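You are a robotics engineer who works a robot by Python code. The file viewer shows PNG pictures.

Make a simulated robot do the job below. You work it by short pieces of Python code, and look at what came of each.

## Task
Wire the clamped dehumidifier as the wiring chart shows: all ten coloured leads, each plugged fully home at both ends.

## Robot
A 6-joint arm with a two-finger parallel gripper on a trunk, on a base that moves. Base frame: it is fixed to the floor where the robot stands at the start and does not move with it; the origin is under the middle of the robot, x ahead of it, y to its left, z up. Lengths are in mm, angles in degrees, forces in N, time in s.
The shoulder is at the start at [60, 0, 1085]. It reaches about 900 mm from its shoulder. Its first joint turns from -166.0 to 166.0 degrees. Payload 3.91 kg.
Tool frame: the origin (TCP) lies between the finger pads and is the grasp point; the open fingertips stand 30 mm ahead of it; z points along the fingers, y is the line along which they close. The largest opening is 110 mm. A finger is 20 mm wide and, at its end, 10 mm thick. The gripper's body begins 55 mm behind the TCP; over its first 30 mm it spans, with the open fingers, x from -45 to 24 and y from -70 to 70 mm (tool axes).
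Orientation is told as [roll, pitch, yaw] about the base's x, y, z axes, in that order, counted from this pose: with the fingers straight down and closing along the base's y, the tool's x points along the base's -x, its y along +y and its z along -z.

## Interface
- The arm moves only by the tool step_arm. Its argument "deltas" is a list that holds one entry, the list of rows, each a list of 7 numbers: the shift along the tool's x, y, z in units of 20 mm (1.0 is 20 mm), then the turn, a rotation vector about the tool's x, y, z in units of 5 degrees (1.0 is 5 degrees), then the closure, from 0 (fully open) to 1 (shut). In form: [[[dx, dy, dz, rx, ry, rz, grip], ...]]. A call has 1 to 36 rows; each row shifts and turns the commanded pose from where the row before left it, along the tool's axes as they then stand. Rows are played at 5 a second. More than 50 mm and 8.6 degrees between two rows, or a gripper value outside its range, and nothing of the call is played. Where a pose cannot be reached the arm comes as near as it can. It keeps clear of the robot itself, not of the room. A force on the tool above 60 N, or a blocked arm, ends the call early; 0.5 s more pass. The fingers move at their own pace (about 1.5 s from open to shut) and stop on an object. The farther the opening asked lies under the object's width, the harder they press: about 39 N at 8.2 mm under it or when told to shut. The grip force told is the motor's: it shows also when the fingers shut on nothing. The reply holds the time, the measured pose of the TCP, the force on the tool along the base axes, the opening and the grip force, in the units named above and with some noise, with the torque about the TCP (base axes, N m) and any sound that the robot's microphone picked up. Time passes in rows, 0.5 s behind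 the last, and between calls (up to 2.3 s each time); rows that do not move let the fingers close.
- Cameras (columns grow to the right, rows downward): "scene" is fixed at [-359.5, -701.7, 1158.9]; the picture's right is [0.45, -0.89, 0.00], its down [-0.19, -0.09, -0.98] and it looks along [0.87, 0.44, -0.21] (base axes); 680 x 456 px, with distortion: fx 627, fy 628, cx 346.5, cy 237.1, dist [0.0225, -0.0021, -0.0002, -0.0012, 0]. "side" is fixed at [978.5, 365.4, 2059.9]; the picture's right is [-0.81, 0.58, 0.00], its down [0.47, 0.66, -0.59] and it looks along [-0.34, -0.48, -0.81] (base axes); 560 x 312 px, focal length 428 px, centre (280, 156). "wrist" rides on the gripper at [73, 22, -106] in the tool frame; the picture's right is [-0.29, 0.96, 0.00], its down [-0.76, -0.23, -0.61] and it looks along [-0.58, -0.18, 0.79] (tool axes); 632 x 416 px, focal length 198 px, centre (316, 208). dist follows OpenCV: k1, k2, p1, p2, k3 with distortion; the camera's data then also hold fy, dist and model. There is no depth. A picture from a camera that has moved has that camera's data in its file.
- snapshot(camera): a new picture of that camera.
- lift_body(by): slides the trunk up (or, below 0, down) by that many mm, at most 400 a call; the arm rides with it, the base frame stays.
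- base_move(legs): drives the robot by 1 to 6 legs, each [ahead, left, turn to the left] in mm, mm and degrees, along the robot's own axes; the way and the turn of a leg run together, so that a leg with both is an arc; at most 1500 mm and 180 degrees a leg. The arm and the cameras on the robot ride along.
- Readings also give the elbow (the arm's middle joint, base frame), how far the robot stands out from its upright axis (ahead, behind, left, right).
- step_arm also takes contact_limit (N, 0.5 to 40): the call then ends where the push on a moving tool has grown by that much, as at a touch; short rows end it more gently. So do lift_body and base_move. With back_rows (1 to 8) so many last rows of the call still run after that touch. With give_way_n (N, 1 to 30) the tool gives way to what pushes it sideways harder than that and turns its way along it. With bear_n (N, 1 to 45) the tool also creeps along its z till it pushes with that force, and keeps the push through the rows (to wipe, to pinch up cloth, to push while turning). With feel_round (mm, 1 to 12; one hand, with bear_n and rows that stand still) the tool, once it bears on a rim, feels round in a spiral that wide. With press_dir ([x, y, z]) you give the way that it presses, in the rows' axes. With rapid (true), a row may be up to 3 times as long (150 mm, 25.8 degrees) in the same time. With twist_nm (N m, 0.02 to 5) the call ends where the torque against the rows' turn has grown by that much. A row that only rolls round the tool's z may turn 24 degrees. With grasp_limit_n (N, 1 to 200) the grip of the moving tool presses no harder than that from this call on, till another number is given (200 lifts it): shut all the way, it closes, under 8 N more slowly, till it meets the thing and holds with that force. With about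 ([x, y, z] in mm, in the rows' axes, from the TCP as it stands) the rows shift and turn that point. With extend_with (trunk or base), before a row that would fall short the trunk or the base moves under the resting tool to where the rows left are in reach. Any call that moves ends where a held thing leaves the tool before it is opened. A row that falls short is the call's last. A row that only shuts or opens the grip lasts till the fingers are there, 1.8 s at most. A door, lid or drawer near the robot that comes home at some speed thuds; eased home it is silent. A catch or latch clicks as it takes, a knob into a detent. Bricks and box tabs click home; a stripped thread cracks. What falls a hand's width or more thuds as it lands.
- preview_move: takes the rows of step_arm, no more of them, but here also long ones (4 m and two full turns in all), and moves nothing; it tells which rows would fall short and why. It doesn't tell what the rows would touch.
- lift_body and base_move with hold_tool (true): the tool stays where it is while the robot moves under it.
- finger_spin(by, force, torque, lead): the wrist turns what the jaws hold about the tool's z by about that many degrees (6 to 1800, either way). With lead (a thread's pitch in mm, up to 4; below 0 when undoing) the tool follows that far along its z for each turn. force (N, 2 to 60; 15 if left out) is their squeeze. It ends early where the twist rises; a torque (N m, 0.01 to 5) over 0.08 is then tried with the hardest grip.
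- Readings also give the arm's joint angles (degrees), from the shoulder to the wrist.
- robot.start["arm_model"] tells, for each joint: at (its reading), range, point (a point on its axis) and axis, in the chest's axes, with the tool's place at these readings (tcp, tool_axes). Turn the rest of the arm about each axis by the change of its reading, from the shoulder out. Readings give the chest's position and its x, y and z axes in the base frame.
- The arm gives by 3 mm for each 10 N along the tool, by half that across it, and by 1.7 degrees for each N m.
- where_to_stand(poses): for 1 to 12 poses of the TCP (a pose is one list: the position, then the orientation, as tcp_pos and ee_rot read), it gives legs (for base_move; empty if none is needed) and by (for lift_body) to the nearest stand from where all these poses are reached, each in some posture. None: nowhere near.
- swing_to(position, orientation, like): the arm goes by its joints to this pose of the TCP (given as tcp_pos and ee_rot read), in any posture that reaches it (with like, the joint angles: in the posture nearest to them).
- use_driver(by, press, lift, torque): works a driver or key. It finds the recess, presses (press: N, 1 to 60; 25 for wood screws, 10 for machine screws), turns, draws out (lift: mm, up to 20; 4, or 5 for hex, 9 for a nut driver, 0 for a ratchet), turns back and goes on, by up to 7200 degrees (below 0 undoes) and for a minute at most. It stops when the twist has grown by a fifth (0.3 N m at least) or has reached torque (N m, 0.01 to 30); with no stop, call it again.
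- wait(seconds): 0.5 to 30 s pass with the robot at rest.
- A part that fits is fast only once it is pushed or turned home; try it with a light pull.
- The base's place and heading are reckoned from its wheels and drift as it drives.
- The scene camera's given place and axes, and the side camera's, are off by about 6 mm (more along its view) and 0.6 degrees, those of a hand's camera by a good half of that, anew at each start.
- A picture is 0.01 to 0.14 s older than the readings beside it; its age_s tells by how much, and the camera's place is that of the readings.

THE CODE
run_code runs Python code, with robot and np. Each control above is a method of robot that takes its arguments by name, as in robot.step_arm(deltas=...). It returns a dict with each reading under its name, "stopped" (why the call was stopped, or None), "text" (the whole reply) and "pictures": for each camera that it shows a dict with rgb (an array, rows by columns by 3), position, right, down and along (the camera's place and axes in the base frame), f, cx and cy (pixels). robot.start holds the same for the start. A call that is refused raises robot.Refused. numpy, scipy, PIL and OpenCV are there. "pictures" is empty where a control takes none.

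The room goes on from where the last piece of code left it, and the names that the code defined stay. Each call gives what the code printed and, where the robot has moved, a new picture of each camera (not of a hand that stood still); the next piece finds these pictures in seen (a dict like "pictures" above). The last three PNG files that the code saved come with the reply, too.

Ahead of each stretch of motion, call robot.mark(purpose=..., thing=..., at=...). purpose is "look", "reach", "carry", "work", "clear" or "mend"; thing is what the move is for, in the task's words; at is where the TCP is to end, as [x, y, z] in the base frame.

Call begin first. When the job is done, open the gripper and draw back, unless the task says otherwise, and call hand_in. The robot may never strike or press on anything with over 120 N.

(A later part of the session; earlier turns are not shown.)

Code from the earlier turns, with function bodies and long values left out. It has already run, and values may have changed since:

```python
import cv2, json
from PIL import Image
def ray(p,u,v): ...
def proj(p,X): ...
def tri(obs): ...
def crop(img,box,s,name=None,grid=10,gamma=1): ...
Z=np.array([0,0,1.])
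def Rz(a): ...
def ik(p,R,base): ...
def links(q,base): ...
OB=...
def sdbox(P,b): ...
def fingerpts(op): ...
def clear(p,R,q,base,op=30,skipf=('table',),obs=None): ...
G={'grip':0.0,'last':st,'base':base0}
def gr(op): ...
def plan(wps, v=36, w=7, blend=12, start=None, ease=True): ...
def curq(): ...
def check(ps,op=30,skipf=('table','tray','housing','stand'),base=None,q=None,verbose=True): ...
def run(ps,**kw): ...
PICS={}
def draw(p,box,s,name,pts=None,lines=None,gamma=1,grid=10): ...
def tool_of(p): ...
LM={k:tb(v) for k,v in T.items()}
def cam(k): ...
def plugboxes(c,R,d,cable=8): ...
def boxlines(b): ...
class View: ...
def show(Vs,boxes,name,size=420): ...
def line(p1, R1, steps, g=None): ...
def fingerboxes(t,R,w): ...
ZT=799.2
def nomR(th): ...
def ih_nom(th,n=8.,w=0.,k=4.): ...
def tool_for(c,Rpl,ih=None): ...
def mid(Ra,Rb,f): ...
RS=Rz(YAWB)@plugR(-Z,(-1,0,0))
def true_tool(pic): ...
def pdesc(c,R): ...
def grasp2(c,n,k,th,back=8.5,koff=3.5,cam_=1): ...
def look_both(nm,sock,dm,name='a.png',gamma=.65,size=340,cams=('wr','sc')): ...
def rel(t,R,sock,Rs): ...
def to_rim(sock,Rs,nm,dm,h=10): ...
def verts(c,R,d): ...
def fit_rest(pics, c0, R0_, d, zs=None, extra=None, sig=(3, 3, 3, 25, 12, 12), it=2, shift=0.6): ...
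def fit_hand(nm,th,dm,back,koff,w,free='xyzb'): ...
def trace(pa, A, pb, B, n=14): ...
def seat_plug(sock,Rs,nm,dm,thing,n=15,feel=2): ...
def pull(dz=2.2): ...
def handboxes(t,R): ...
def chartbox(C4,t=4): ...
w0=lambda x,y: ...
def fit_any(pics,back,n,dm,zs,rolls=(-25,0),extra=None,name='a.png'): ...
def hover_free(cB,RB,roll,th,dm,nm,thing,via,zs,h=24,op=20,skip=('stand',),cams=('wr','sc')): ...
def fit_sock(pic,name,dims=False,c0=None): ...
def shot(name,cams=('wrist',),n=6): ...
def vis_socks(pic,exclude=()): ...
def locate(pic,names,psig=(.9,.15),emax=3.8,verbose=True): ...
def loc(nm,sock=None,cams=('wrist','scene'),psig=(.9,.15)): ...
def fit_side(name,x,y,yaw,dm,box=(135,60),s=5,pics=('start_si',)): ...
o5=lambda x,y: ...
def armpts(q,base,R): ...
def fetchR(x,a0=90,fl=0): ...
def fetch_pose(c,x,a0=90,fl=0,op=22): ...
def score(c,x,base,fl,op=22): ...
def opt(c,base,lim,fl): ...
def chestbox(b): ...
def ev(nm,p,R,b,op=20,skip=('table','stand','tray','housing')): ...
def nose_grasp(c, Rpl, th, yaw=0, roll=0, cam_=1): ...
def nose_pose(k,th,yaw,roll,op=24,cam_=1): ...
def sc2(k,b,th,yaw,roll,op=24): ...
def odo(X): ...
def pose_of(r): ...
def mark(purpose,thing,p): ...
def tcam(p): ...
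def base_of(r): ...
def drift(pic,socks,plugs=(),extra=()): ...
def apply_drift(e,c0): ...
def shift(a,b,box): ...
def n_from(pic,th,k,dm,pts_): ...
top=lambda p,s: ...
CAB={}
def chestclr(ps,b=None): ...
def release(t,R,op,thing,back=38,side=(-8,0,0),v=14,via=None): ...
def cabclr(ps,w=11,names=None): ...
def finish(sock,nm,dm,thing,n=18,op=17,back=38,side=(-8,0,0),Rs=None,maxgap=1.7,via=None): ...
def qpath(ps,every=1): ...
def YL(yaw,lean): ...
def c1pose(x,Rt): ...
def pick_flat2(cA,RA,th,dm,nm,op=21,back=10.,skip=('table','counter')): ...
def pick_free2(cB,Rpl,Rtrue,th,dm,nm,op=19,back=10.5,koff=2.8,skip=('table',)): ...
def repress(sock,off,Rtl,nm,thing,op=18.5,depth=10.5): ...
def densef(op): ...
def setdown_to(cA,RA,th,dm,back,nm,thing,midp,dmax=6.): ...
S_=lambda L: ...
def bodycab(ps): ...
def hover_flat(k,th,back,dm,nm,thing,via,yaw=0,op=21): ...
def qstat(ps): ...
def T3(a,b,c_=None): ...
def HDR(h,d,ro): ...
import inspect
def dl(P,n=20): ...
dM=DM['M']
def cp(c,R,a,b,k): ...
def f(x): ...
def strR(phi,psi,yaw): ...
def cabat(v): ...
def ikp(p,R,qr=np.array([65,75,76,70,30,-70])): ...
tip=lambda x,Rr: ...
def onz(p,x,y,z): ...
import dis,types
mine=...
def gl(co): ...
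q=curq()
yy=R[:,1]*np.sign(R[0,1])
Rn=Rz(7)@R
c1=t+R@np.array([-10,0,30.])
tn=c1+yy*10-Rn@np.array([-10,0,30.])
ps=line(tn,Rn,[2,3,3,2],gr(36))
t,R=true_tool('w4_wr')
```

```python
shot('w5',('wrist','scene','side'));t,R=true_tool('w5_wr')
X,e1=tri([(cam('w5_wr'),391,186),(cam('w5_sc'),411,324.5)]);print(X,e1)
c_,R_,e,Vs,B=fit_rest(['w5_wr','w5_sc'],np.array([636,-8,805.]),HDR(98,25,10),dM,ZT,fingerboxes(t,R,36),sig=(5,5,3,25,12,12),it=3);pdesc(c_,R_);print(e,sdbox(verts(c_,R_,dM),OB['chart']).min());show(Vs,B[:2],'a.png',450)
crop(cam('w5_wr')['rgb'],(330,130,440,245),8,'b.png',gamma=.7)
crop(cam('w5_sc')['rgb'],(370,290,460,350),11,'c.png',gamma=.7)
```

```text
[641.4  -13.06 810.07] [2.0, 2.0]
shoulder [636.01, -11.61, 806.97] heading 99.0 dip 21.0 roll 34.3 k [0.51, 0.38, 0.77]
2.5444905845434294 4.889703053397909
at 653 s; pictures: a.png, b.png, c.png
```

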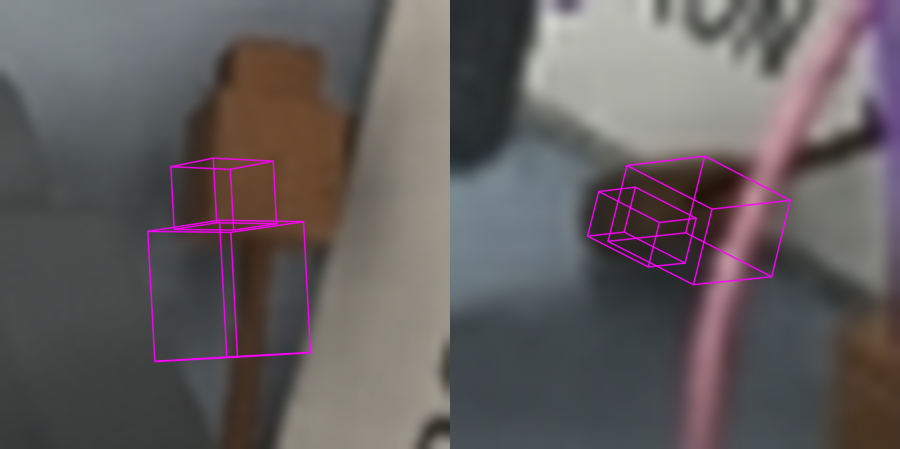

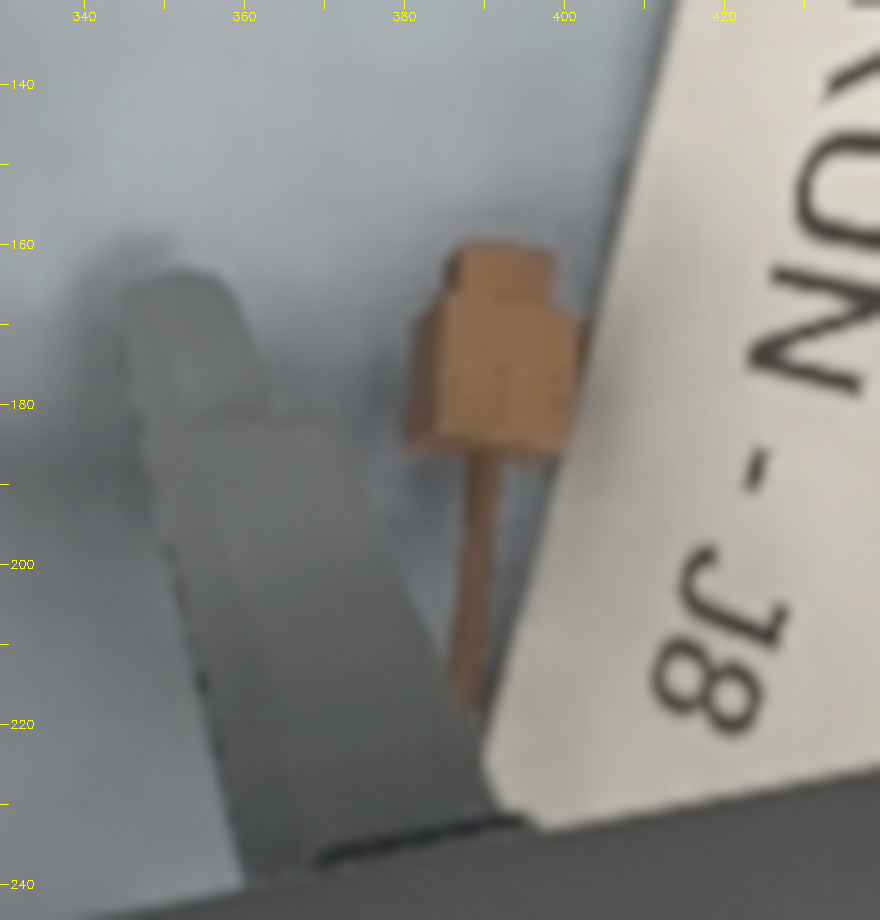

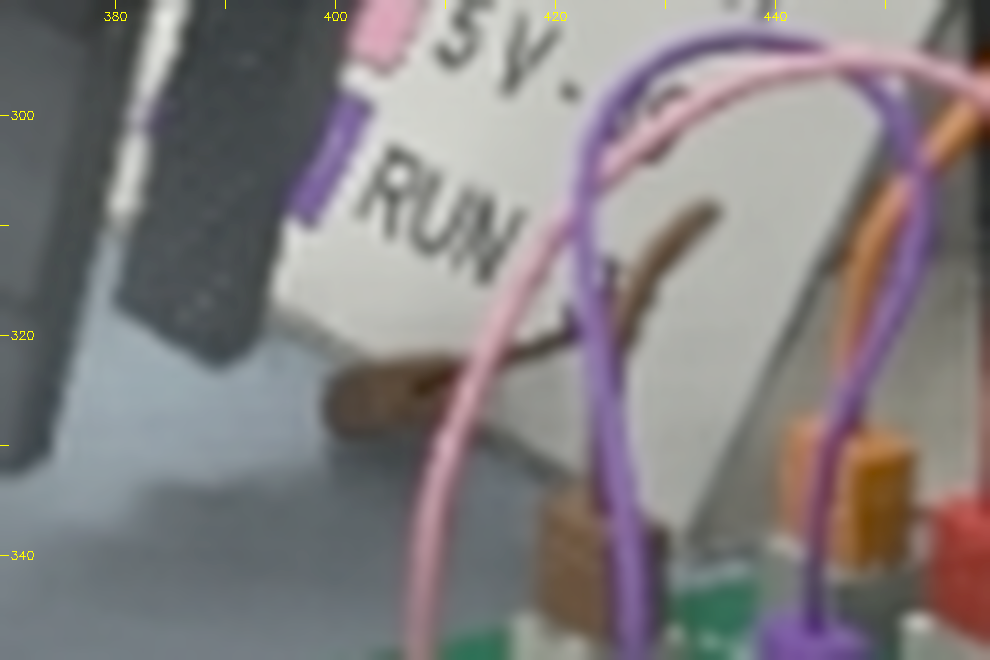

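```python
c_,R_,e,Vs,B=fit_rest(['w5_wr','w5_sc'],np.array([642,1,805.]),HDR(82,25,0),dM,ZT,fingerboxes(t,R,36),sig=(4,4,3,25,12,12),it=3);pdesc(c_,R_);print(e,sdbox(verts(c_,R_,dM),OB['chart']).min());show(Vs,B[:2],'a.png',450)
rear=c_-R_[:,0]*14.6;print(rear)
crop(cam('w5_si')['rgb'],(250,100,295,170),14,'b.png',gamma=.7)
for a,b in (((390,187),(409,324)),((389,200),(415,322)),((387.5,217),(422,319.5))): print(tri([(cam('w5_wr'),*a),(cam('w5_sc'),*b)]))
for vv,xy in((-60,(428,314)),(-80,(431,311)),(-100,(434,308.5)),(-120,(434,308.3)),(-135,(431,310.5))):
    o,d=ray(cam('w5_sc'),*xy);print(vv,(o+d*(vv-o[1])/d[1]).round(0))
```

```text
shoulder [639.96, 1.07, 804.97] heading 80.2 dip 24.9 roll -3.9 k [0.0, 0.43, 0.91]
1.9851558979985113 2.4996724997966453
[637.7  -11.97 811.11]
(array([638.95, -13.  , 811.82]), [0.9, 0.9])
(array([640.53, -23.66, 817.36]), [2.9, 2.9])
(array([641.82, -37.19, 824.47]), [5.0, 5.0])
-60 [641. -60. 843.]
-80 [632. -80. 855.]
-100 [ 622. -100.  867.]
-120 [ 607. -120.  876.]
-135 [ 591. -135.  880.]
at 653 s; pictures: a.png, b.png
```

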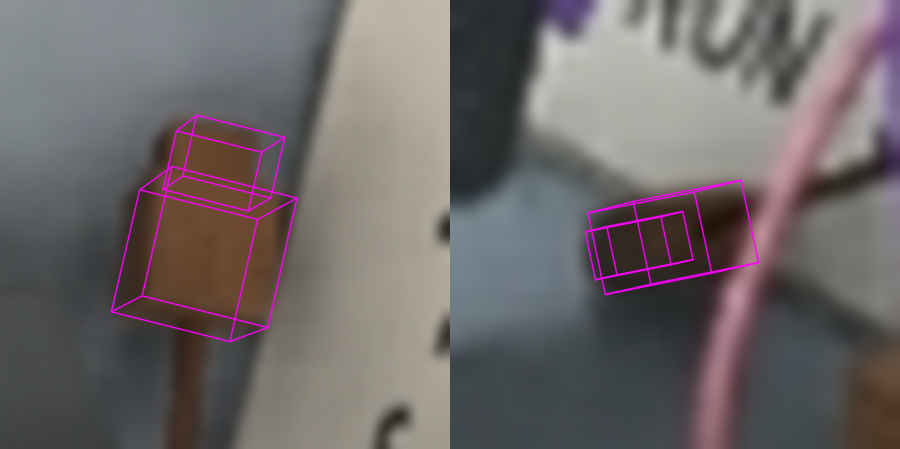

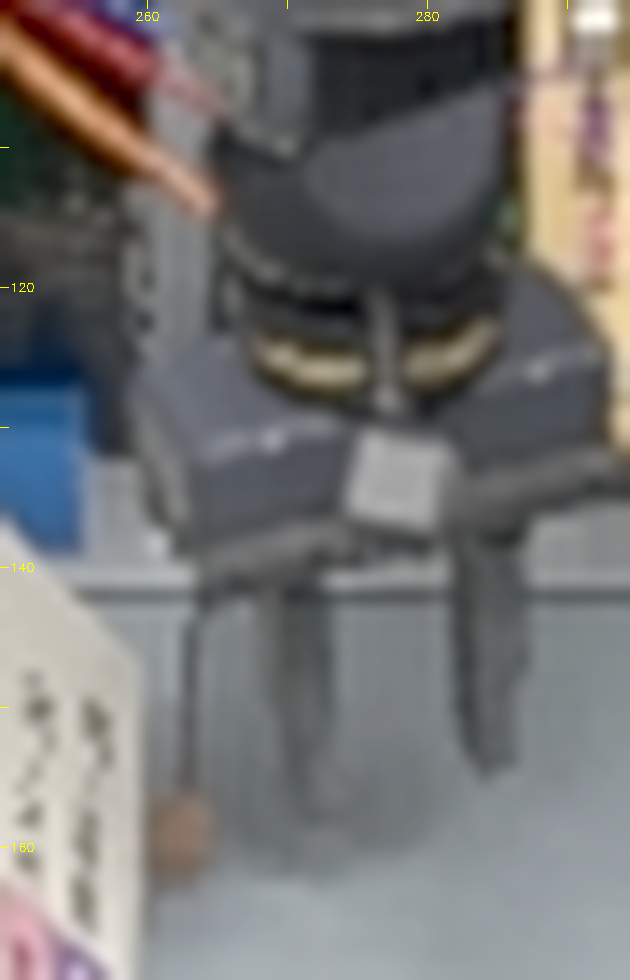

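```python
for a,b in (((390,187),(262.6,156)),((389,200),(262.8,152)),((387.5,217),(263.1,148))): print(tri([(cam('w5_wr'),*a),(cam('w5_si'),*b)]))
for xy in((263.1,148),(263.4,143),(264,141)):
    # meet with the scene polyline
    best=min([tri([(cam('w5_si'),*xy),(cam('w5_sc'),*q_)]) for q_ in np.vstack([np.linspace((409,324),(422,319.5),14),np.linspace((422,319.5),(434,308.5),16)])],key=lambda a:a[1][0]);print(xy,best)
print(tri([(cam('n5r_si'),260,145),(cam('n3_wr'),426,173)]))
print(proj(cam('w5_si'),[c_-R_[:,0]*7]),proj(cam('w5_sc'),[c_-R_[:,0]*7]))
```

```text
(array([635.77, -11.11, 819.42]), [0.6, 0.6])
(array([634.08, -19.34, 830.59]), [1.9, 1.9])
(array([632.98, -30.55, 838.46]), [2.2, 2.2])
(263.1, 148) (array([634.83, -41.5 , 826.76]), [0.0, 0.0])
(263.4, 143) (array([633.94, -57.16, 835.83]), [0.2, 0.2])
(264, 141) (array([631.5 , -63.13, 839.45]), [0.1, 0.1])
(array([647.75, -57.52, 829.16]), [3.9, 3.9])
[[261.92 159.35]] [[405.62 325.02]]
at 653 s; pictures: none, as the robot has not moved
```

```python
Pb=np.array([[638,-12,811],[636.5,-27,819],[635,-41,827],[633.5,-57,836],[629.5,-71,846],[624,-85,856],[619,-97,864],[613,-108,871],[606,-118,876],[598,-128,880],[582,-143,878],[573,-147,860.]]);CAB['brown']=Pb
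res=[];op=22
for v in(-50,-55,-60,-65):
  for phi in(5,10,15,20,25):
    for psi in(-10,-5,0):
      for yaw in(85,95,105):
        Rr=strR(phi,psi,yaw);sy=np.sign(Rr[0,1]);pt=cabat(v)+(14-30)*Rr[:,2]-sy*Rr[:,1]*3
        q=ikp(pt,Rr)
        if q is None or q[4]<19: continue
        cl=clear(pt,Rr,q,G['base'],op,())
        res.append((round(float(cl[0]),1),cl[1],v,phi,psi,yaw,q.round(0).tolist(),cabclr([(pt,Rr,gr(op))],op,['brown'])))
for x in sorted(res,key=lambda a:-a[0])[:12]: print(x)
```

```text
(11.6, 'finger-chart', -65, 25, 0, 95, [52.0, 57.0, 104.0, 83.0, 20.0, -46.0], {'brown': (8.5, 0)})
(11.4, 'finger-chart', -65, 25, -5, 105, [54.0, 58.0, 101.0, 70.0, 24.0, -43.0], {'brown': (7.4, 0)})
(11.3, 'finger-chart', -65, 25, -5, 95, [54.0, 58.0, 101.0, 70.0, 24.0, -34.0], {'brown': (8.6, 0)})
(11.2, 'finger-chart', -65, 25, -10, 95, [55.0, 59.0, 98.0, 61.0, 30.0, -27.0], {'brown': (8.6, 0)})
(11.2, 'finger-chart', -65, 25, 0, 105, [52.0, 57.0, 104.0, 83.0, 20.0, -55.0], {'brown': (7.2, 0)})
(11.1, 'finger-chart', -65, 25, 0, 85, [52.0, 57.0, 104.0, 83.0, 20.0, -37.0], {'brown': (8.1, 0)})
(10.8, 'finger-chart', -65, 20, -5, 95, [52.0, 58.0, 99.0, 54.0, 23.0, -17.0], {'brown': (8.0, 0)})
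(10.7, 'body-hwallL', -65, 20, -10, 95, [53.0, 59.0, 96.0, 49.0, 29.0, -13.0], {'brown': (8.0, 0)})
(10.7, 'finger-chart', -65, 20, -5, 105, [52.0, 58.0, 99.0, 54.0, 23.0, -26.0], {'brown': (6.8, 0)})
(10.7, 'finger-chart', -65, 25, -10, 105, [55.0, 59.0, 98.0, 61.0, 30.0, -36.0], {'brown': (7.5, 0)})
(10.5, 'finger-chart', -65, 15, -5, 95, [50.0, 57.0, 97.0, 38.0, 24.0, 0.0], {'brown': (7.4, 0)})
(10.3, 'body-hwallL', -65, 25, -5, 85, [54.0, 58.0, 101.0, 70.0, 24.0, -25.0], {'brown': (8.1, 0)})
at 653 s; pictures: none, as the robot has not moved
```

```python
op=22;g=gr(op)
Rs0=strR(18,-5,95);sy=np.sign(Rs0[0,1]);pS=cabat(-63)+(15-30)*Rs0[:,2]-sy*Rs0[:,1]*2.5;pH=pS-33*Rs0[:,2]
t,R=G['cmd']
ps1=plan([(np.array([596,-52,884.]),mid(R,Rs0,.7),g),(pH,Rs0,g)],v=18,w=6,blend=10)
print(pS,pH,qstat(ps1),cabclr(ps1,op,['brown','pink','purple','orange']),bodycab(ps1));assert check(ps1,op=op,skipf=())
mark('mend','brown lead',pS);r=run(ps1+[ps1[-1]])
shot('w6',('wrist','scene'));t,R=true_tool('w6_wr');G['cmd']=(t,R)
draw(cam('w6_wr'),(250,90,410,260),5,'a.png',lines=[CAB['brown'][:9]]+[l for b in fingerboxes(pS,Rs0,op)[:2] for l in boxlines(b)],gamma=.7);
```

```text
[624.8  -64.45 853.72] [614.64 -67.19 884.99] (25, 7, array([ 52.,  53., 101.,  43.,  25.,  -6.])) {'brown': (12.7, 5), 'pink': (110.2, 6), 'purple': (75.1, 6), 'orange': (64.5, 6)} (np.float64(40.9), 0)
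rows 7 margin 51 maxjump 7 clear (20.5, 'finger-table', 0) qend [ 52.2   52.53 100.78  43.11  25.36  -6.17]
t 654.6 tcp [614.47 -67.74 887.6 ] err [-0.17 -0.55  2.61] 0.27 F [-0.34  0.13 -0.4 ] w 22.0 0.1 stop None ["joints allow a turn about the tool's z of: [180.0, -160.0]"]
at 655 s; pictures: scene, wrist, side, a.png
```

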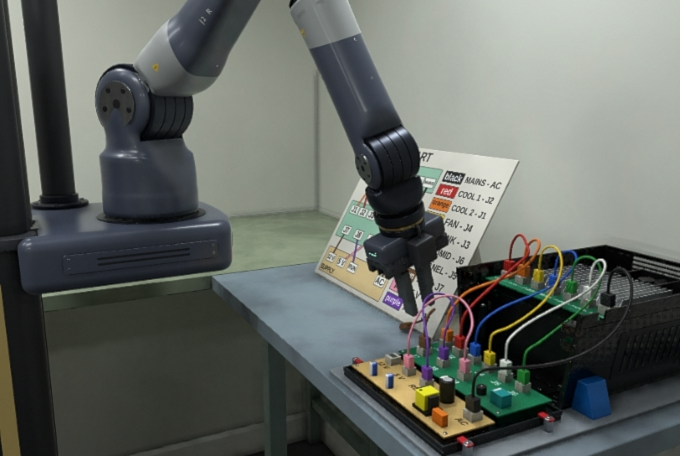

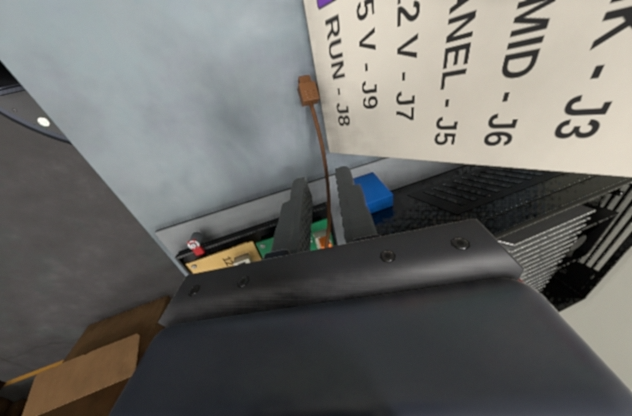

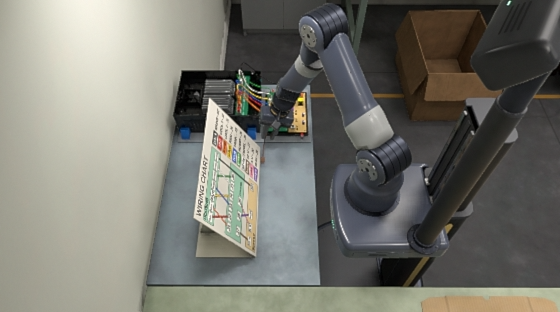

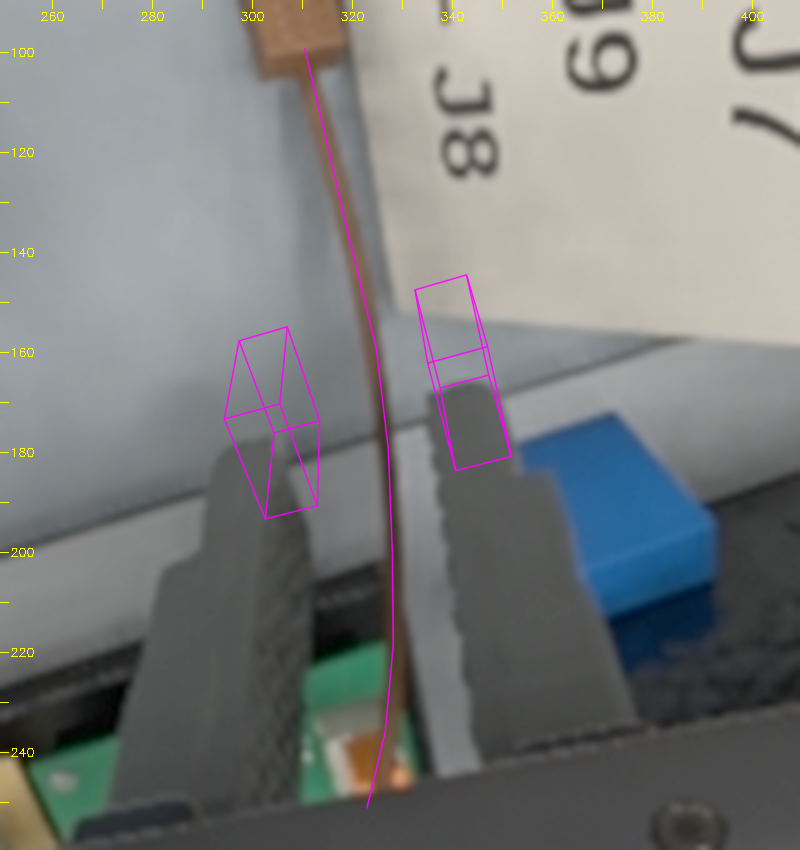

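```python
ps2=line(pS,Rs0,[4,7,8,7,5,2.5])
ps3=plan([tip((600,-49,824),strR(10,-6,103)),tip((568,-45,824),strR(2,-6,114)),tip((535,-52,824),strR(-4,-6,127))],v=8,w=4,blend=10,start=(pS,Rs0))
print(qstat(ps2+ps3),bodycab(ps3),cabclr(ps3,op,['pink','purple']));assert check(ps2+ps3,op=op,skipf=())
r=run(ps2+ps3,contact_limit=3)
shot('w7',('wrist','scene'));t,R=true_tool('w7_wr');G['cmd']=(t,R)
crop(cam('w7_wr')['rgb'],(230,40,430,260),4.5,'a.png',gamma=.7)
crop(cam('w7_sc')['rgb'],(300,260,470,380),6.5,'b.png',gamma=.7);
```

```text
(23, 5, array([ 52.,  56., 101.,   1.,  30.,   1.])) (np.float64(25.5), 0) {'pink': (97.8, 13), 'purple': (77.6, 0)}
rows 20 margin 51 maxjump 5 clear (8.3, 'finger-chart', 5) qend [ 51.52  55.67 101.1    1.35  30.4    0.88]
t 660.3 tcp [540.03 -53.67 852.2 ] err [ 2.95  1.46 -1.56] 0.15 F [ 0.51 -0.37 -0.5 ] w 22.0 0.1 stop None ["joints allow a turn about the tool's z of: [170.0, -170.0]"]
at 661 s; pictures: scene, wrist, side, a.png, b.png
```

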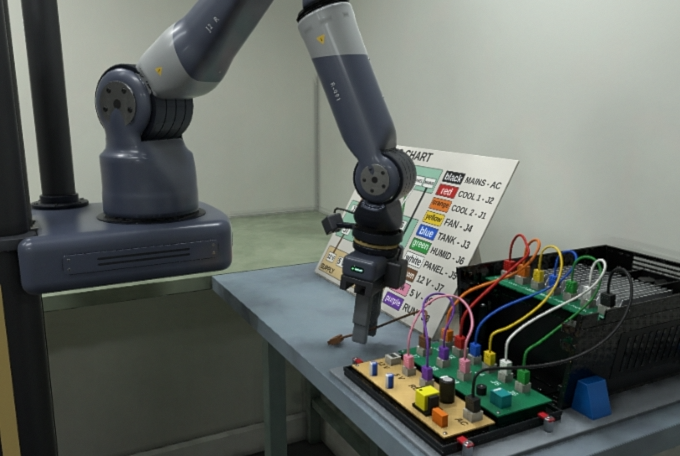

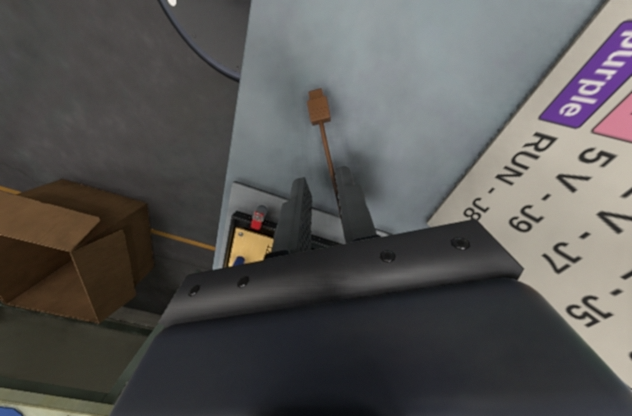

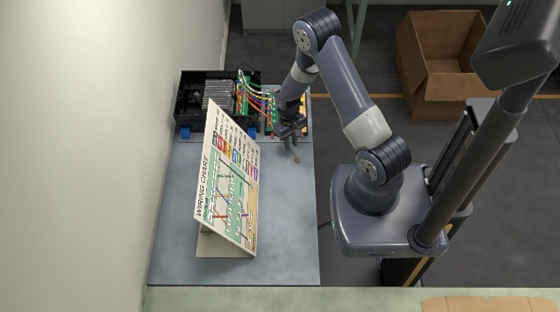

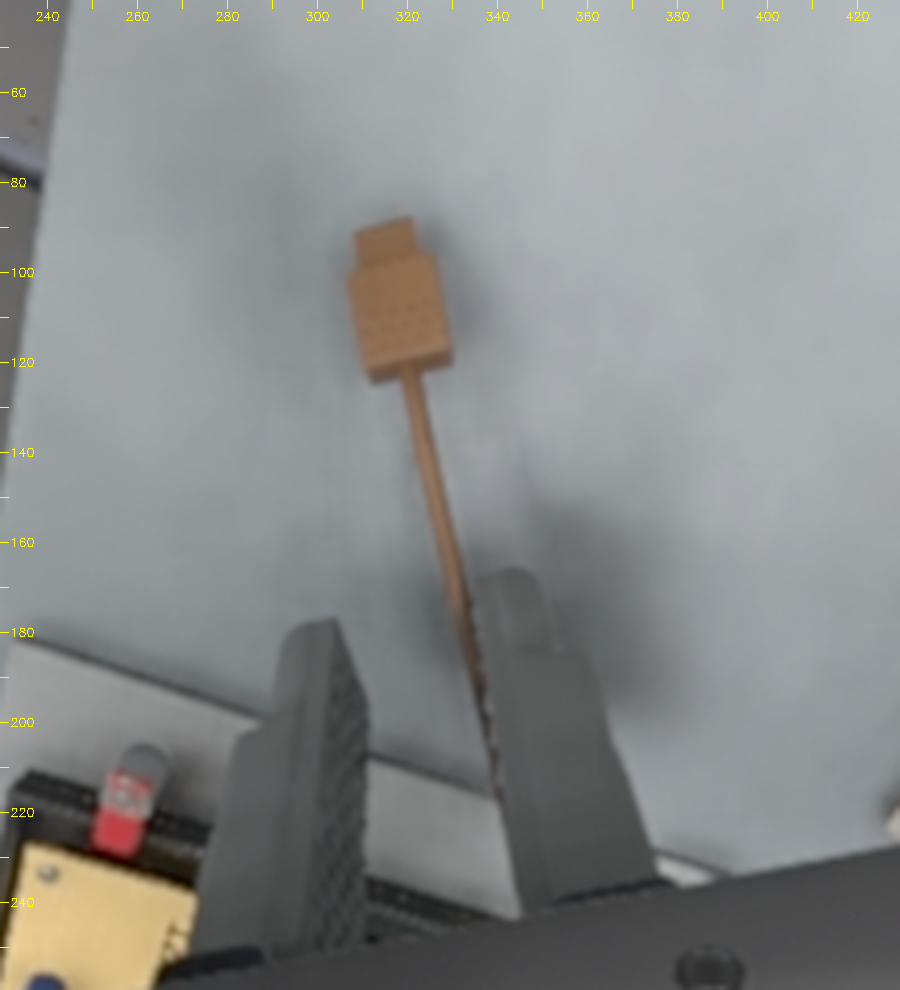

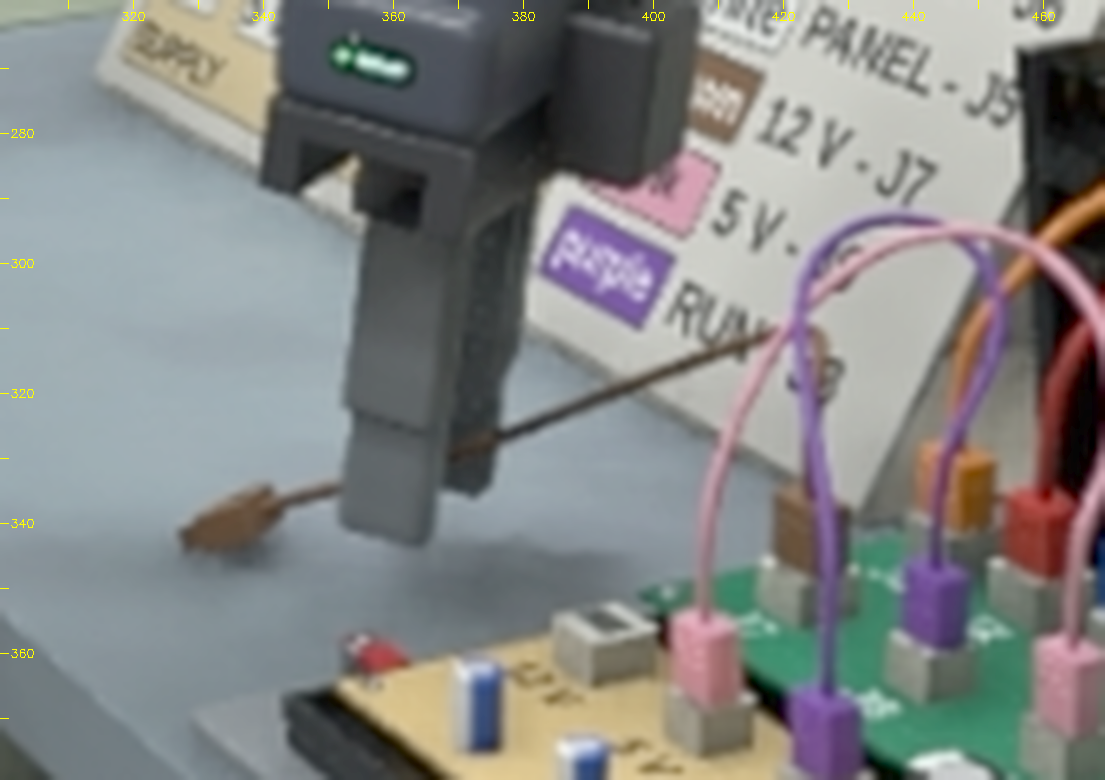

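```python
RW=HDR(98,25,-3);cW=np.array([585,8,805.]);op=22
pg,Rg=grasp2(cW,RW[:,0],RW[:,2],50,11.6,3.0);t,R=G['cmd']
ps=plan([(t+[8,6,24],mid(R,Rg,.2),gr(op)),(pg+30*(.6*Z-.5*Rg[:,2]),Rg,gr(op))],v=14,w=5,blend=10);print(qstat(ps));assert check(ps,op=op,skipf=())
mark('reach','brown lead',pg);r=run(ps+[ps[-1]])
```

```text
(31, 3, array([49., 59., 92., 19., 51., 16.]))
rows 10 margin 51 maxjump 3 clear (26.4, 'finger-table', 0) qend [49.4  58.5  92.19 19.46 51.29 16.18]
t 662.8 tcp [588.09 -13.44 869.3 ] err [ 1.81  0.35 -0.85] 0.44 F [-0.36 -0.01  0.3 ] w 22.0 0.0 stop None ["joints allow a turn about the tool's z of: [150.0, -180.0]"]
at 663 s; pictures: scene, wrist, side
```

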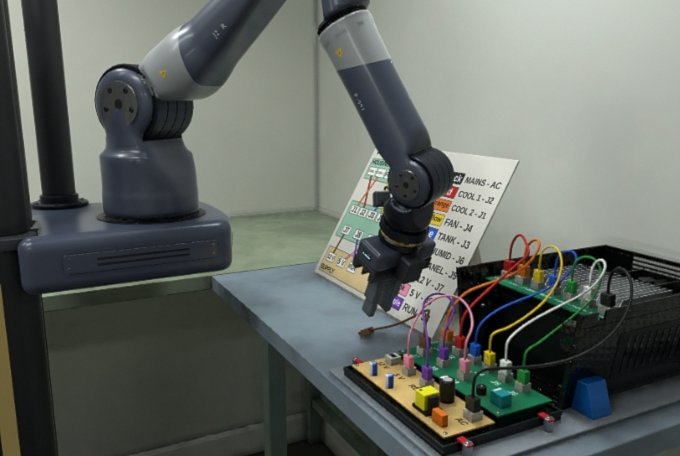

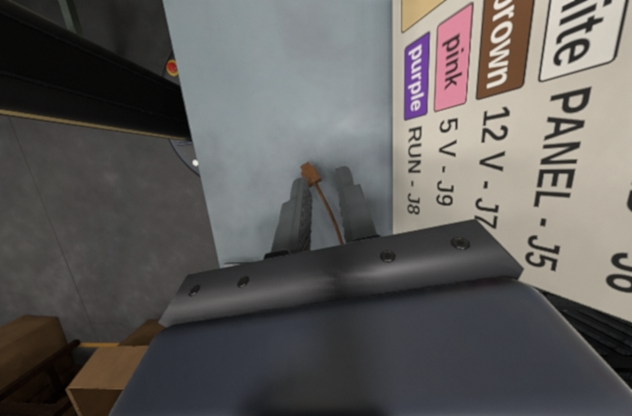

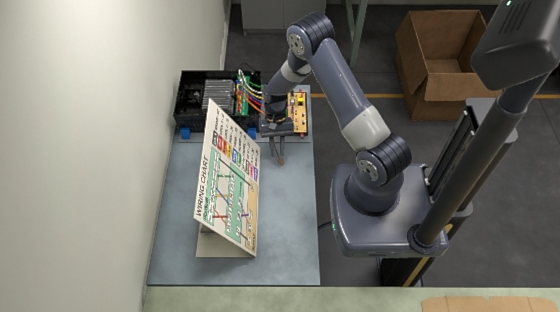

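```python
def browncen(rgb):
    a=rgb[120:200,260:400].astype(float);m=(a[...,0]>1.3*a[...,2])&(a[...,0]>70)&(a[...,0]<190)&(a[...,1]<.8*a[...,0]);m=cv2.erode(m.astype(np.uint8),np.ones((5,5),np.uint8))>0;yy,xx=np.nonzero(m);return np.array([xx.mean()+260,yy.mean()+120])
print(browncen(seen['wrist']['rgb']))
for i in range(8): print(browncen(robot.snapshot(camera='wrist')['pictures']['wrist']['rgb']))
shot('w8',('wrist','scene'));t,R=true_tool('w8_wr');G['cmd']=(t,R);print(browncen(cam('w8_wr')['rgb']))
crop(cam('w8_wr')['rgb'],(260,130,400,250),7,'b.png',gamma=.7)
crop(cam('w8_sc')['rgb'],(340,290,450,360),9,'c.png',gamma=.7);
```

```text
[309.33 173.02]
[319.8  170.36]
[319.8 170.5]
[319.8 170.5]
[319.92 170.68]
[319.83 170.48]
[319.83 170.55]
[319.79 170.43]
[319.95 170.77]
[319.76 170.45]
at 664 s; pictures: b.png, c.png
```

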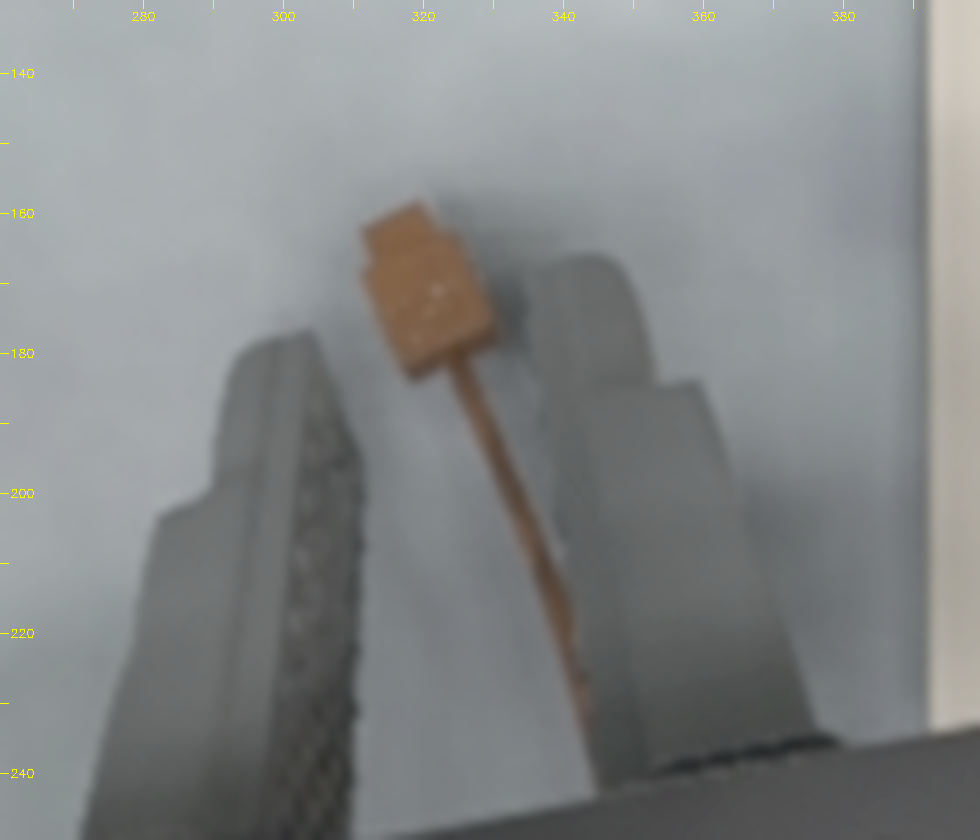

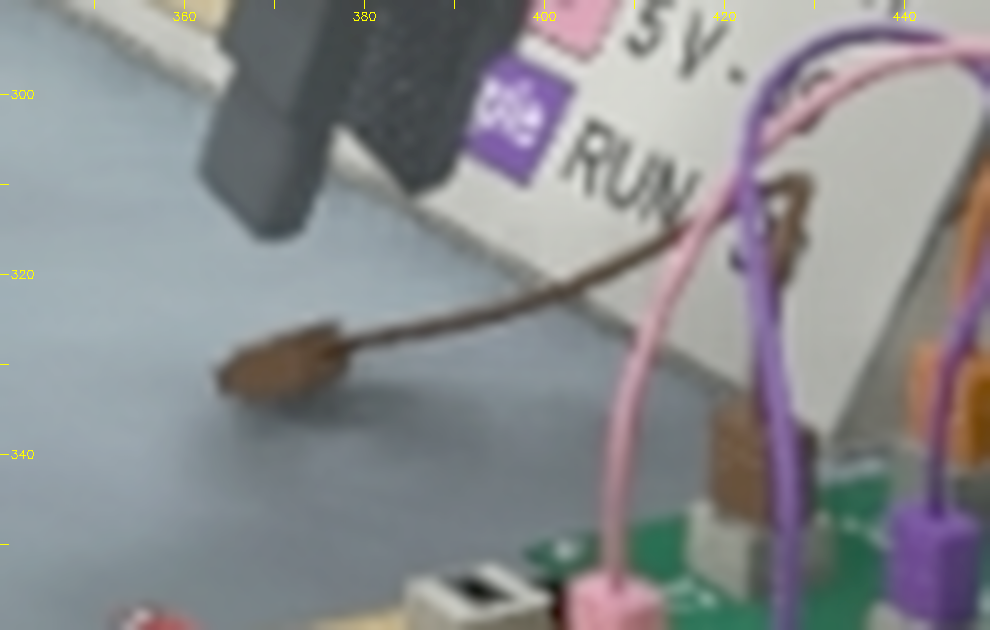

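```python
X,e1=tri([(cam('w8_wr'),324.3,180),(cam('w8_sc'),376,328.3)]);X2,e2=tri([(cam('w8_wr'),315.3,160.5),(cam('w8_sc'),365,331.7)]);print(X,e1,X2,e2)
outs=[]
for d0 in(18,26):
    R0q=HDR(112,d0,0);c_,R_,e,Vs,B=fit_rest(['w8_wr','w8_sc'],np.array([X[0],X[1],810])+R0q[:,0]*14.6,R0q,dM,ZT,fingerboxes(t,R,22),sig=(3,3,3,20,12,12),it=3);pdesc(c_,R_);print(e,verts(c_,R_,dM)[:,2].min());outs.append((c_,R_))
show(Vs,B[:2],'a.png',450)
for th in(45,50,55):
    pg,Rg=grasp2(c_,R_[:,0],R_[:,2],th,11.6,2.8);F=fingerpts(21)@Rg.T+pg;print(th,pg,F[:,2].min()-ZT,clear(pg,Rg,ikp(pg,Rg),G['base'],21,('table',)))
```

```text
[584.72  -2.79 811.48] [1.2, 1.2] [576.73  15.89 801.06] [0.7, 0.7]
shoulder [579.02, 9.8, 803.99] heading 112.4 dip 24.1 roll -0.8 k [-0.17, 0.37, 0.91]
1.373948435878987 798.4228720489139
shoulder [578.96, 9.73, 803.72] heading 112.4 dip 25.1 roll -0.7 k [-0.17, 0.39, 0.91]
1.3519194733619324 798.0665400755956
45 [583.43  -1.96 837.71] 6.661751127938487 (np.float64(37.42019384171448), 'body-chart')
50 [584.5   -4.5  837.52] 6.661751127938373 (np.float64(32.61916960781487), 'body-hwallL')
55 [585.55  -7.01 837.09] 6.661751127938487 (np.float64(22.442857017040637), 'arm-hwallL')
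at 664 s; pictures: a.png
```

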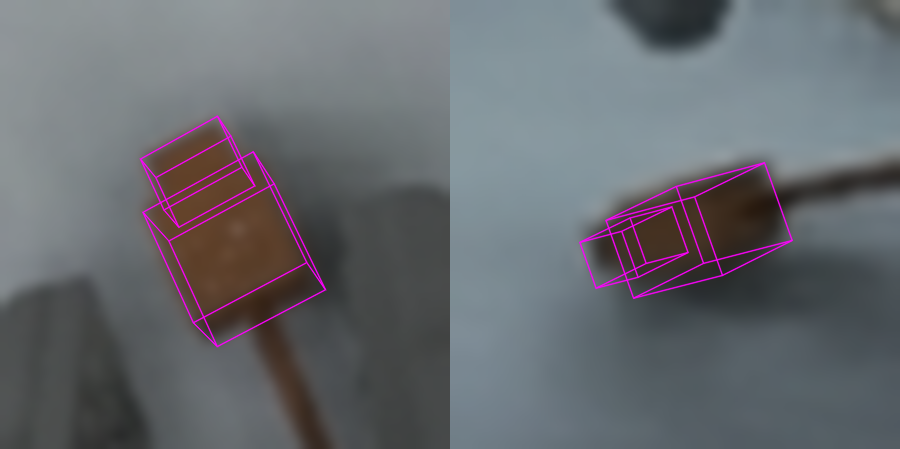

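```python
RW=HDR(112.4,24.5,-.7);cW=np.array([579,10.0,804.5])
IH=pick_free2(cW,RW,RW,50,dM,'w9',op=22,back=11.6,koff=2.9,skip=('table',))
print(nomR(50).T@(IH[0]-[-10,0,30]))
```

```text
rows 9 margin 54 maxjump 1 clear (28.9, 'body-hwallL', 3) qend [45.73 63.75 89.03 12.69 51.53 12.01]
t 666.5 tcp [587.2   -4.11 839.8 ] err [2.5  0.46 1.75] 0.25 F [-0.01  0.36  0.1 ] w 22.0 0.0 stop None ["joints allow a turn about the tool's z of: [160.0, -180.0]"]
by the pose: theta 50.0 shoulder from C1 [11.9, 1.21, 2.17] y in plug axes [-0.002, -1.0, 0.004]
open fit 1.11 theta 50.0 shoulder from C1 [12.92, -1.71, -2.59] y in plug axes [-0.002, -1.0, 0.004]
t 667.4 tcp [586.78  -3.19 839.6 ] err [2.08 1.39 1.55] 0.31 F [-0.54 -0.63  0.6 ] w 13.4 38.9 stop None ['mean force: [-0.24, 0.08, -0.06]', "joints allow a turn about the tool's z of: [160.0, -180.0]"]
[12.92  0.   -2.6 ]
at 667 s; pictures: scene, wrist, side, a.png
```

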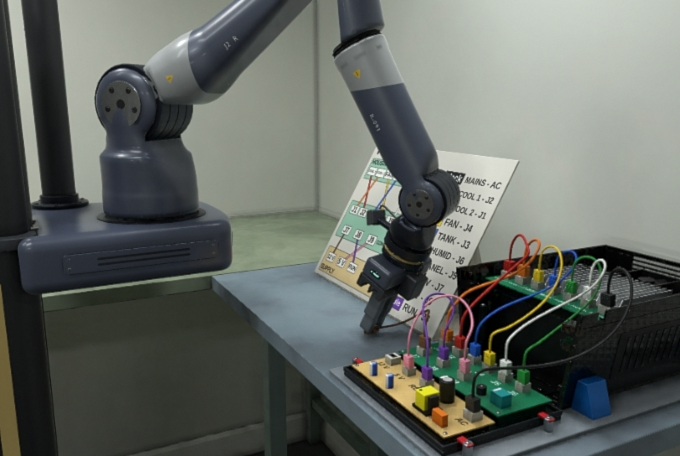

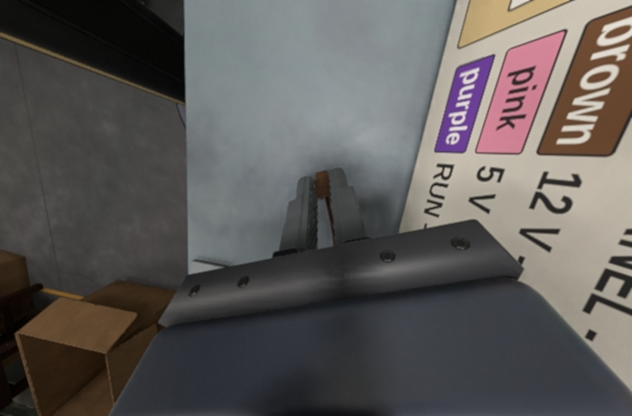

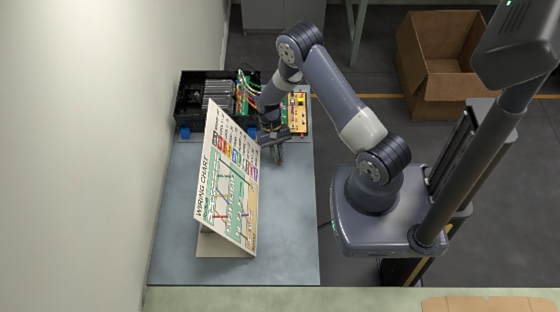

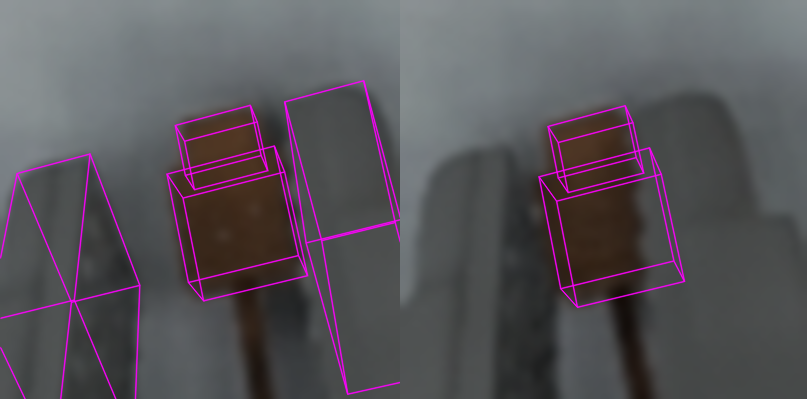

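```python
t,R=G['cmd'];print(t,tool_of(PICS['w9o_wr'])[0]);ims=[]
for n_,k_ in((11.2,2.0),(12.9,-2.6)):
    ih=ih_nom(50,n_,0,k_);v=View(cam('w9_sc'),t+R@ih[0],20);B=plugboxes(t+R@ih[0],R@ih[1],dM,0)+fingerboxes(t,R,13)[:2]
    ims.append(draw(v.p,v.box,420/(v.box[3]-v.box[1]),None,lines=[l for b in B for l in boxlines(b)],grid=0,gamma=.55)[:419]);print(verts(t+R@ih[0],R@ih[1],dM)[:,2].min()-ZT)
ims.append(crop(v.p['rgb'],v.box,420/(v.box[3]-v.box[1]),grid=0,gamma=.5)[:419]);Image.fromarray(np.hstack(ims)).save('a.png')
```

```text
[586.16  -2.97 837.92] [585.66  -4.16 838.86]
-1.0596322822402726
-5.95053008124728
at 667 s; pictures: a.png
```

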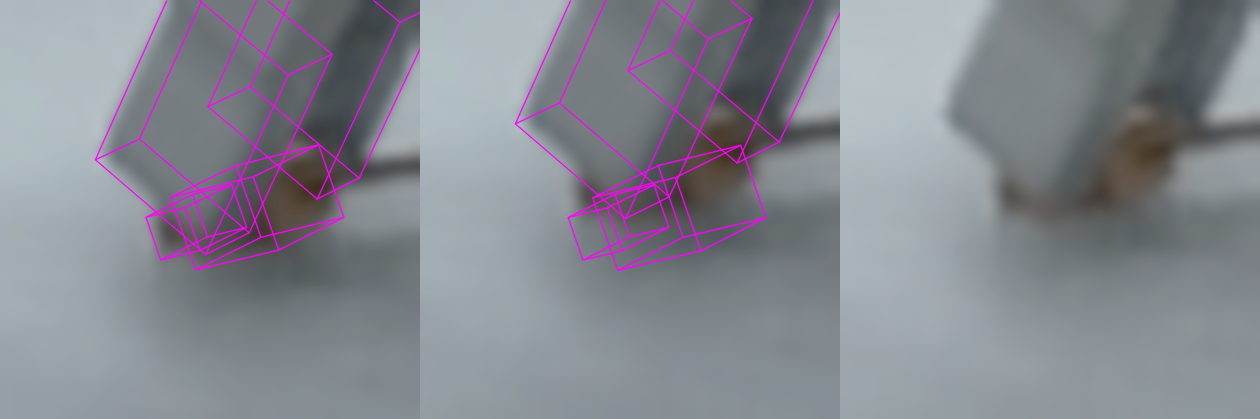

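```python
IH=ih_nom(50,11.0,0,2.6)
t,R=G['cmd'];c,Rp=t+R@IH[0],R@IH[1]
W=[(c+[-2,-6,28],mid(Rp,RS,.08)),((550,-48,866),mid(Rp,RS,.5)),((524,-105,872),mid(Rp,RS,.9)),(LM['12V']+[-2,0,22],RS)]
ps=plan([tool_for(a,b)+(1.0,) for a,b in W],v=22,w=6,blend=14)
ok=check(ps[1:],op=14,skipf=('table',));print(cabclr(ps,14,['purple','pink']),qstat(ps))
assert ok
mark('carry','brown lead',tool_for(LM['12V'],RS)[0]);r=run(ps+[ps[-1]])
t,R=loc('x1','12V',('wrist','scene','side'));rel(t,R,'12V',RS);G['cmd']=(t,R);look_both('x1','12V',dM)
crop(cam('x1_sc')['rgb'],(330,250,520,420),5,'b.png',gamma=.8);
```

```text
rows 17 margin 21 maxjump 18 clear (24.4, 'finger-tray', 16) qend [  80.67   57.97  103.64   78.2    40.24 -151.28]
{'purple': (41.9, 17), 'pink': (21.7, 17)} (22, 18, array([  81.,   58.,  104.,   78.,   40., -151.]))
t 671.9 tcp [ 502.05 -142.28  884.2 ] err [ 0.13 -1.78  3.35] 0.31 F [-0.41  0.57  0.  ] w 13.4 39.2 stop None ["joints allow a turn about the tool's z of: [320.0, -20.0]"]
pose error [-1.06, -0.02, -0.71, -0.0, 0.01, -0.01] n 7 of 9 res [0.0, 0.0, 1.8, 1.0, 0.1, 0.2, 0.3]
12V plug - socket [-1.04, -1.11, 24.11] [ 0.12 -0.14  0.22]
at 672 s; pictures: scene, wrist, side, a.png, b.png
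```

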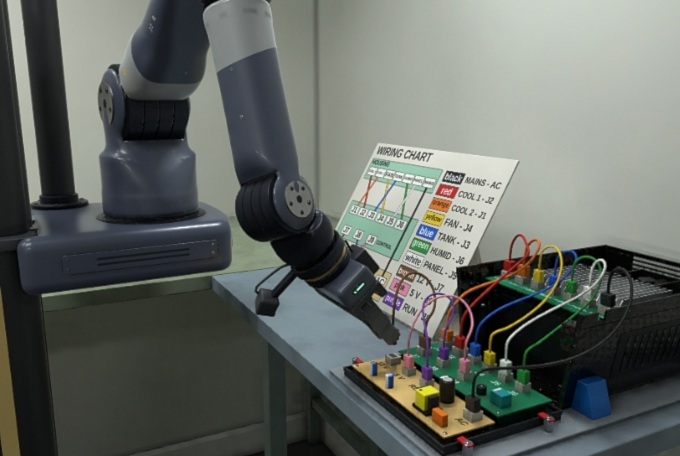

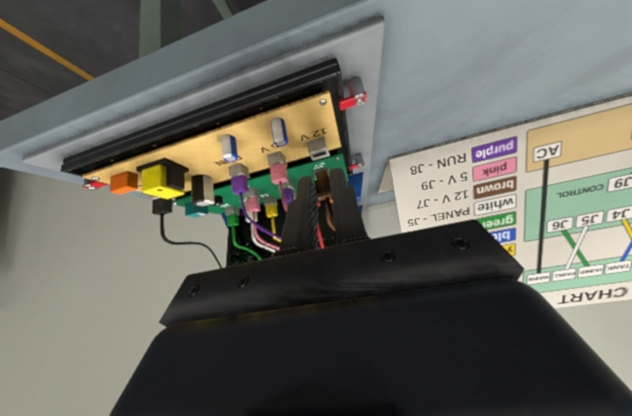

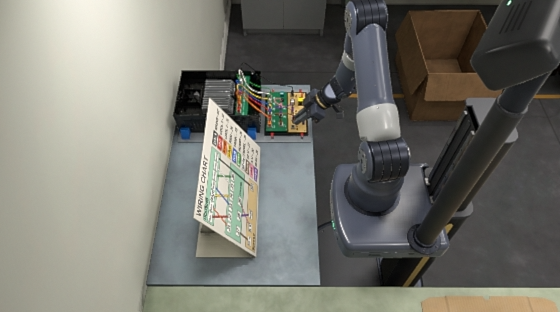

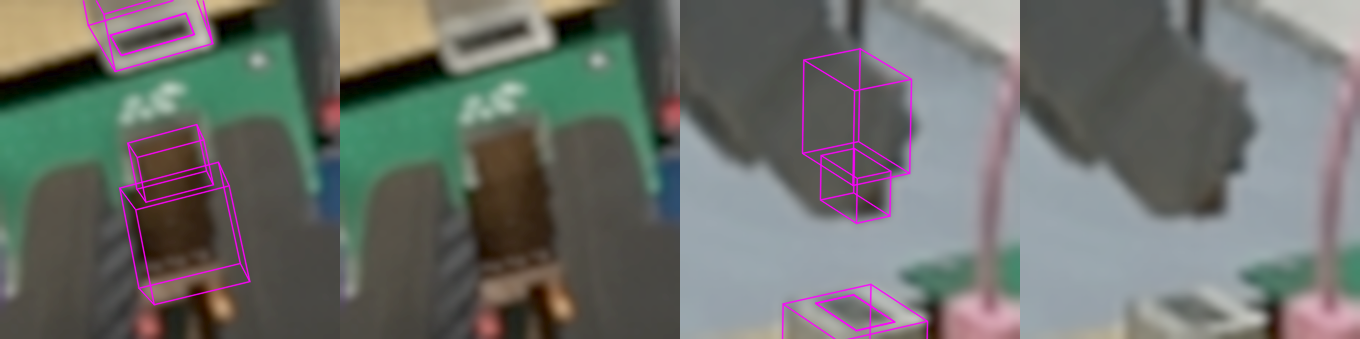

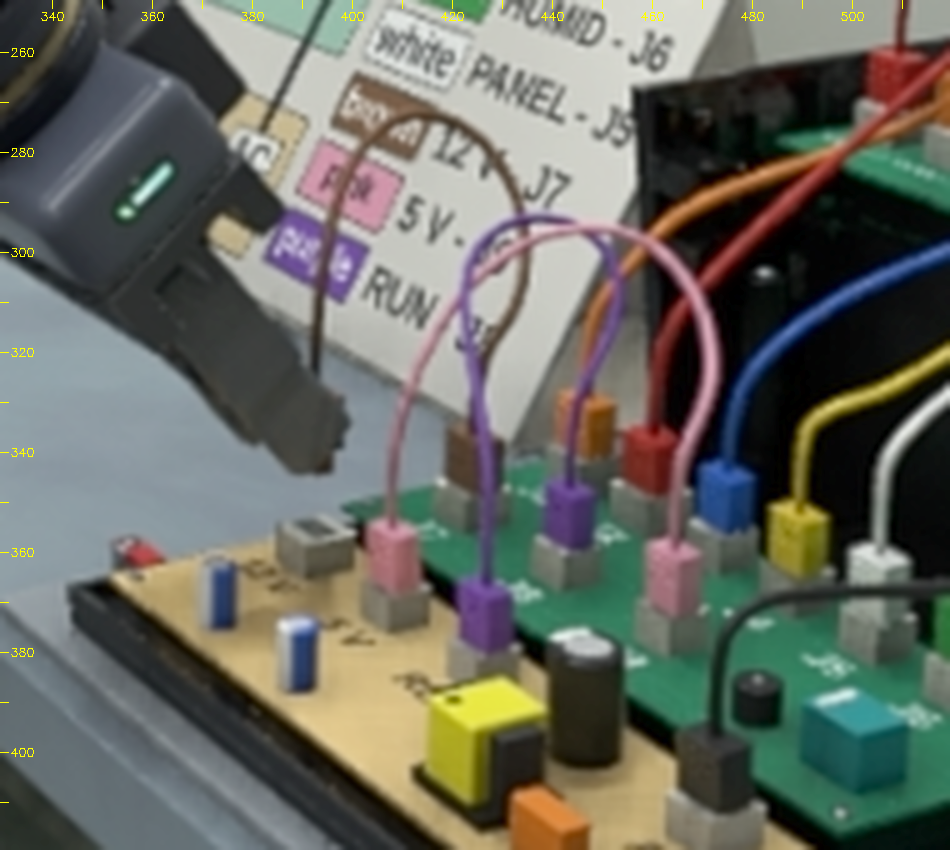

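```python
r=to_rim('12V',RS,'x2',dM,h=10)
```

```text
t 673.0 tcp [ 504.48 -140.54  868.1 ] err [ 0.57 -0.04 -0.75] 0.41 F [ 0.64 -0.04 -0.9 ] w 13.4 39.2 stop None ["joints allow a turn about the tool's z of: [320.0, -20.0]"]
pose error [0.36, 0.48, -0.78, 0.04, 0.03, 0.04] n 6 of 7 res [0.1, 1.0, 0.1, 0.5, 0.4, 0.3]
12V plug - socket [0.35, -0.59, 8.69] [-0.21  0.03 -0.25]
at 673 s; pictures: scene, wrist, side, a.png
```

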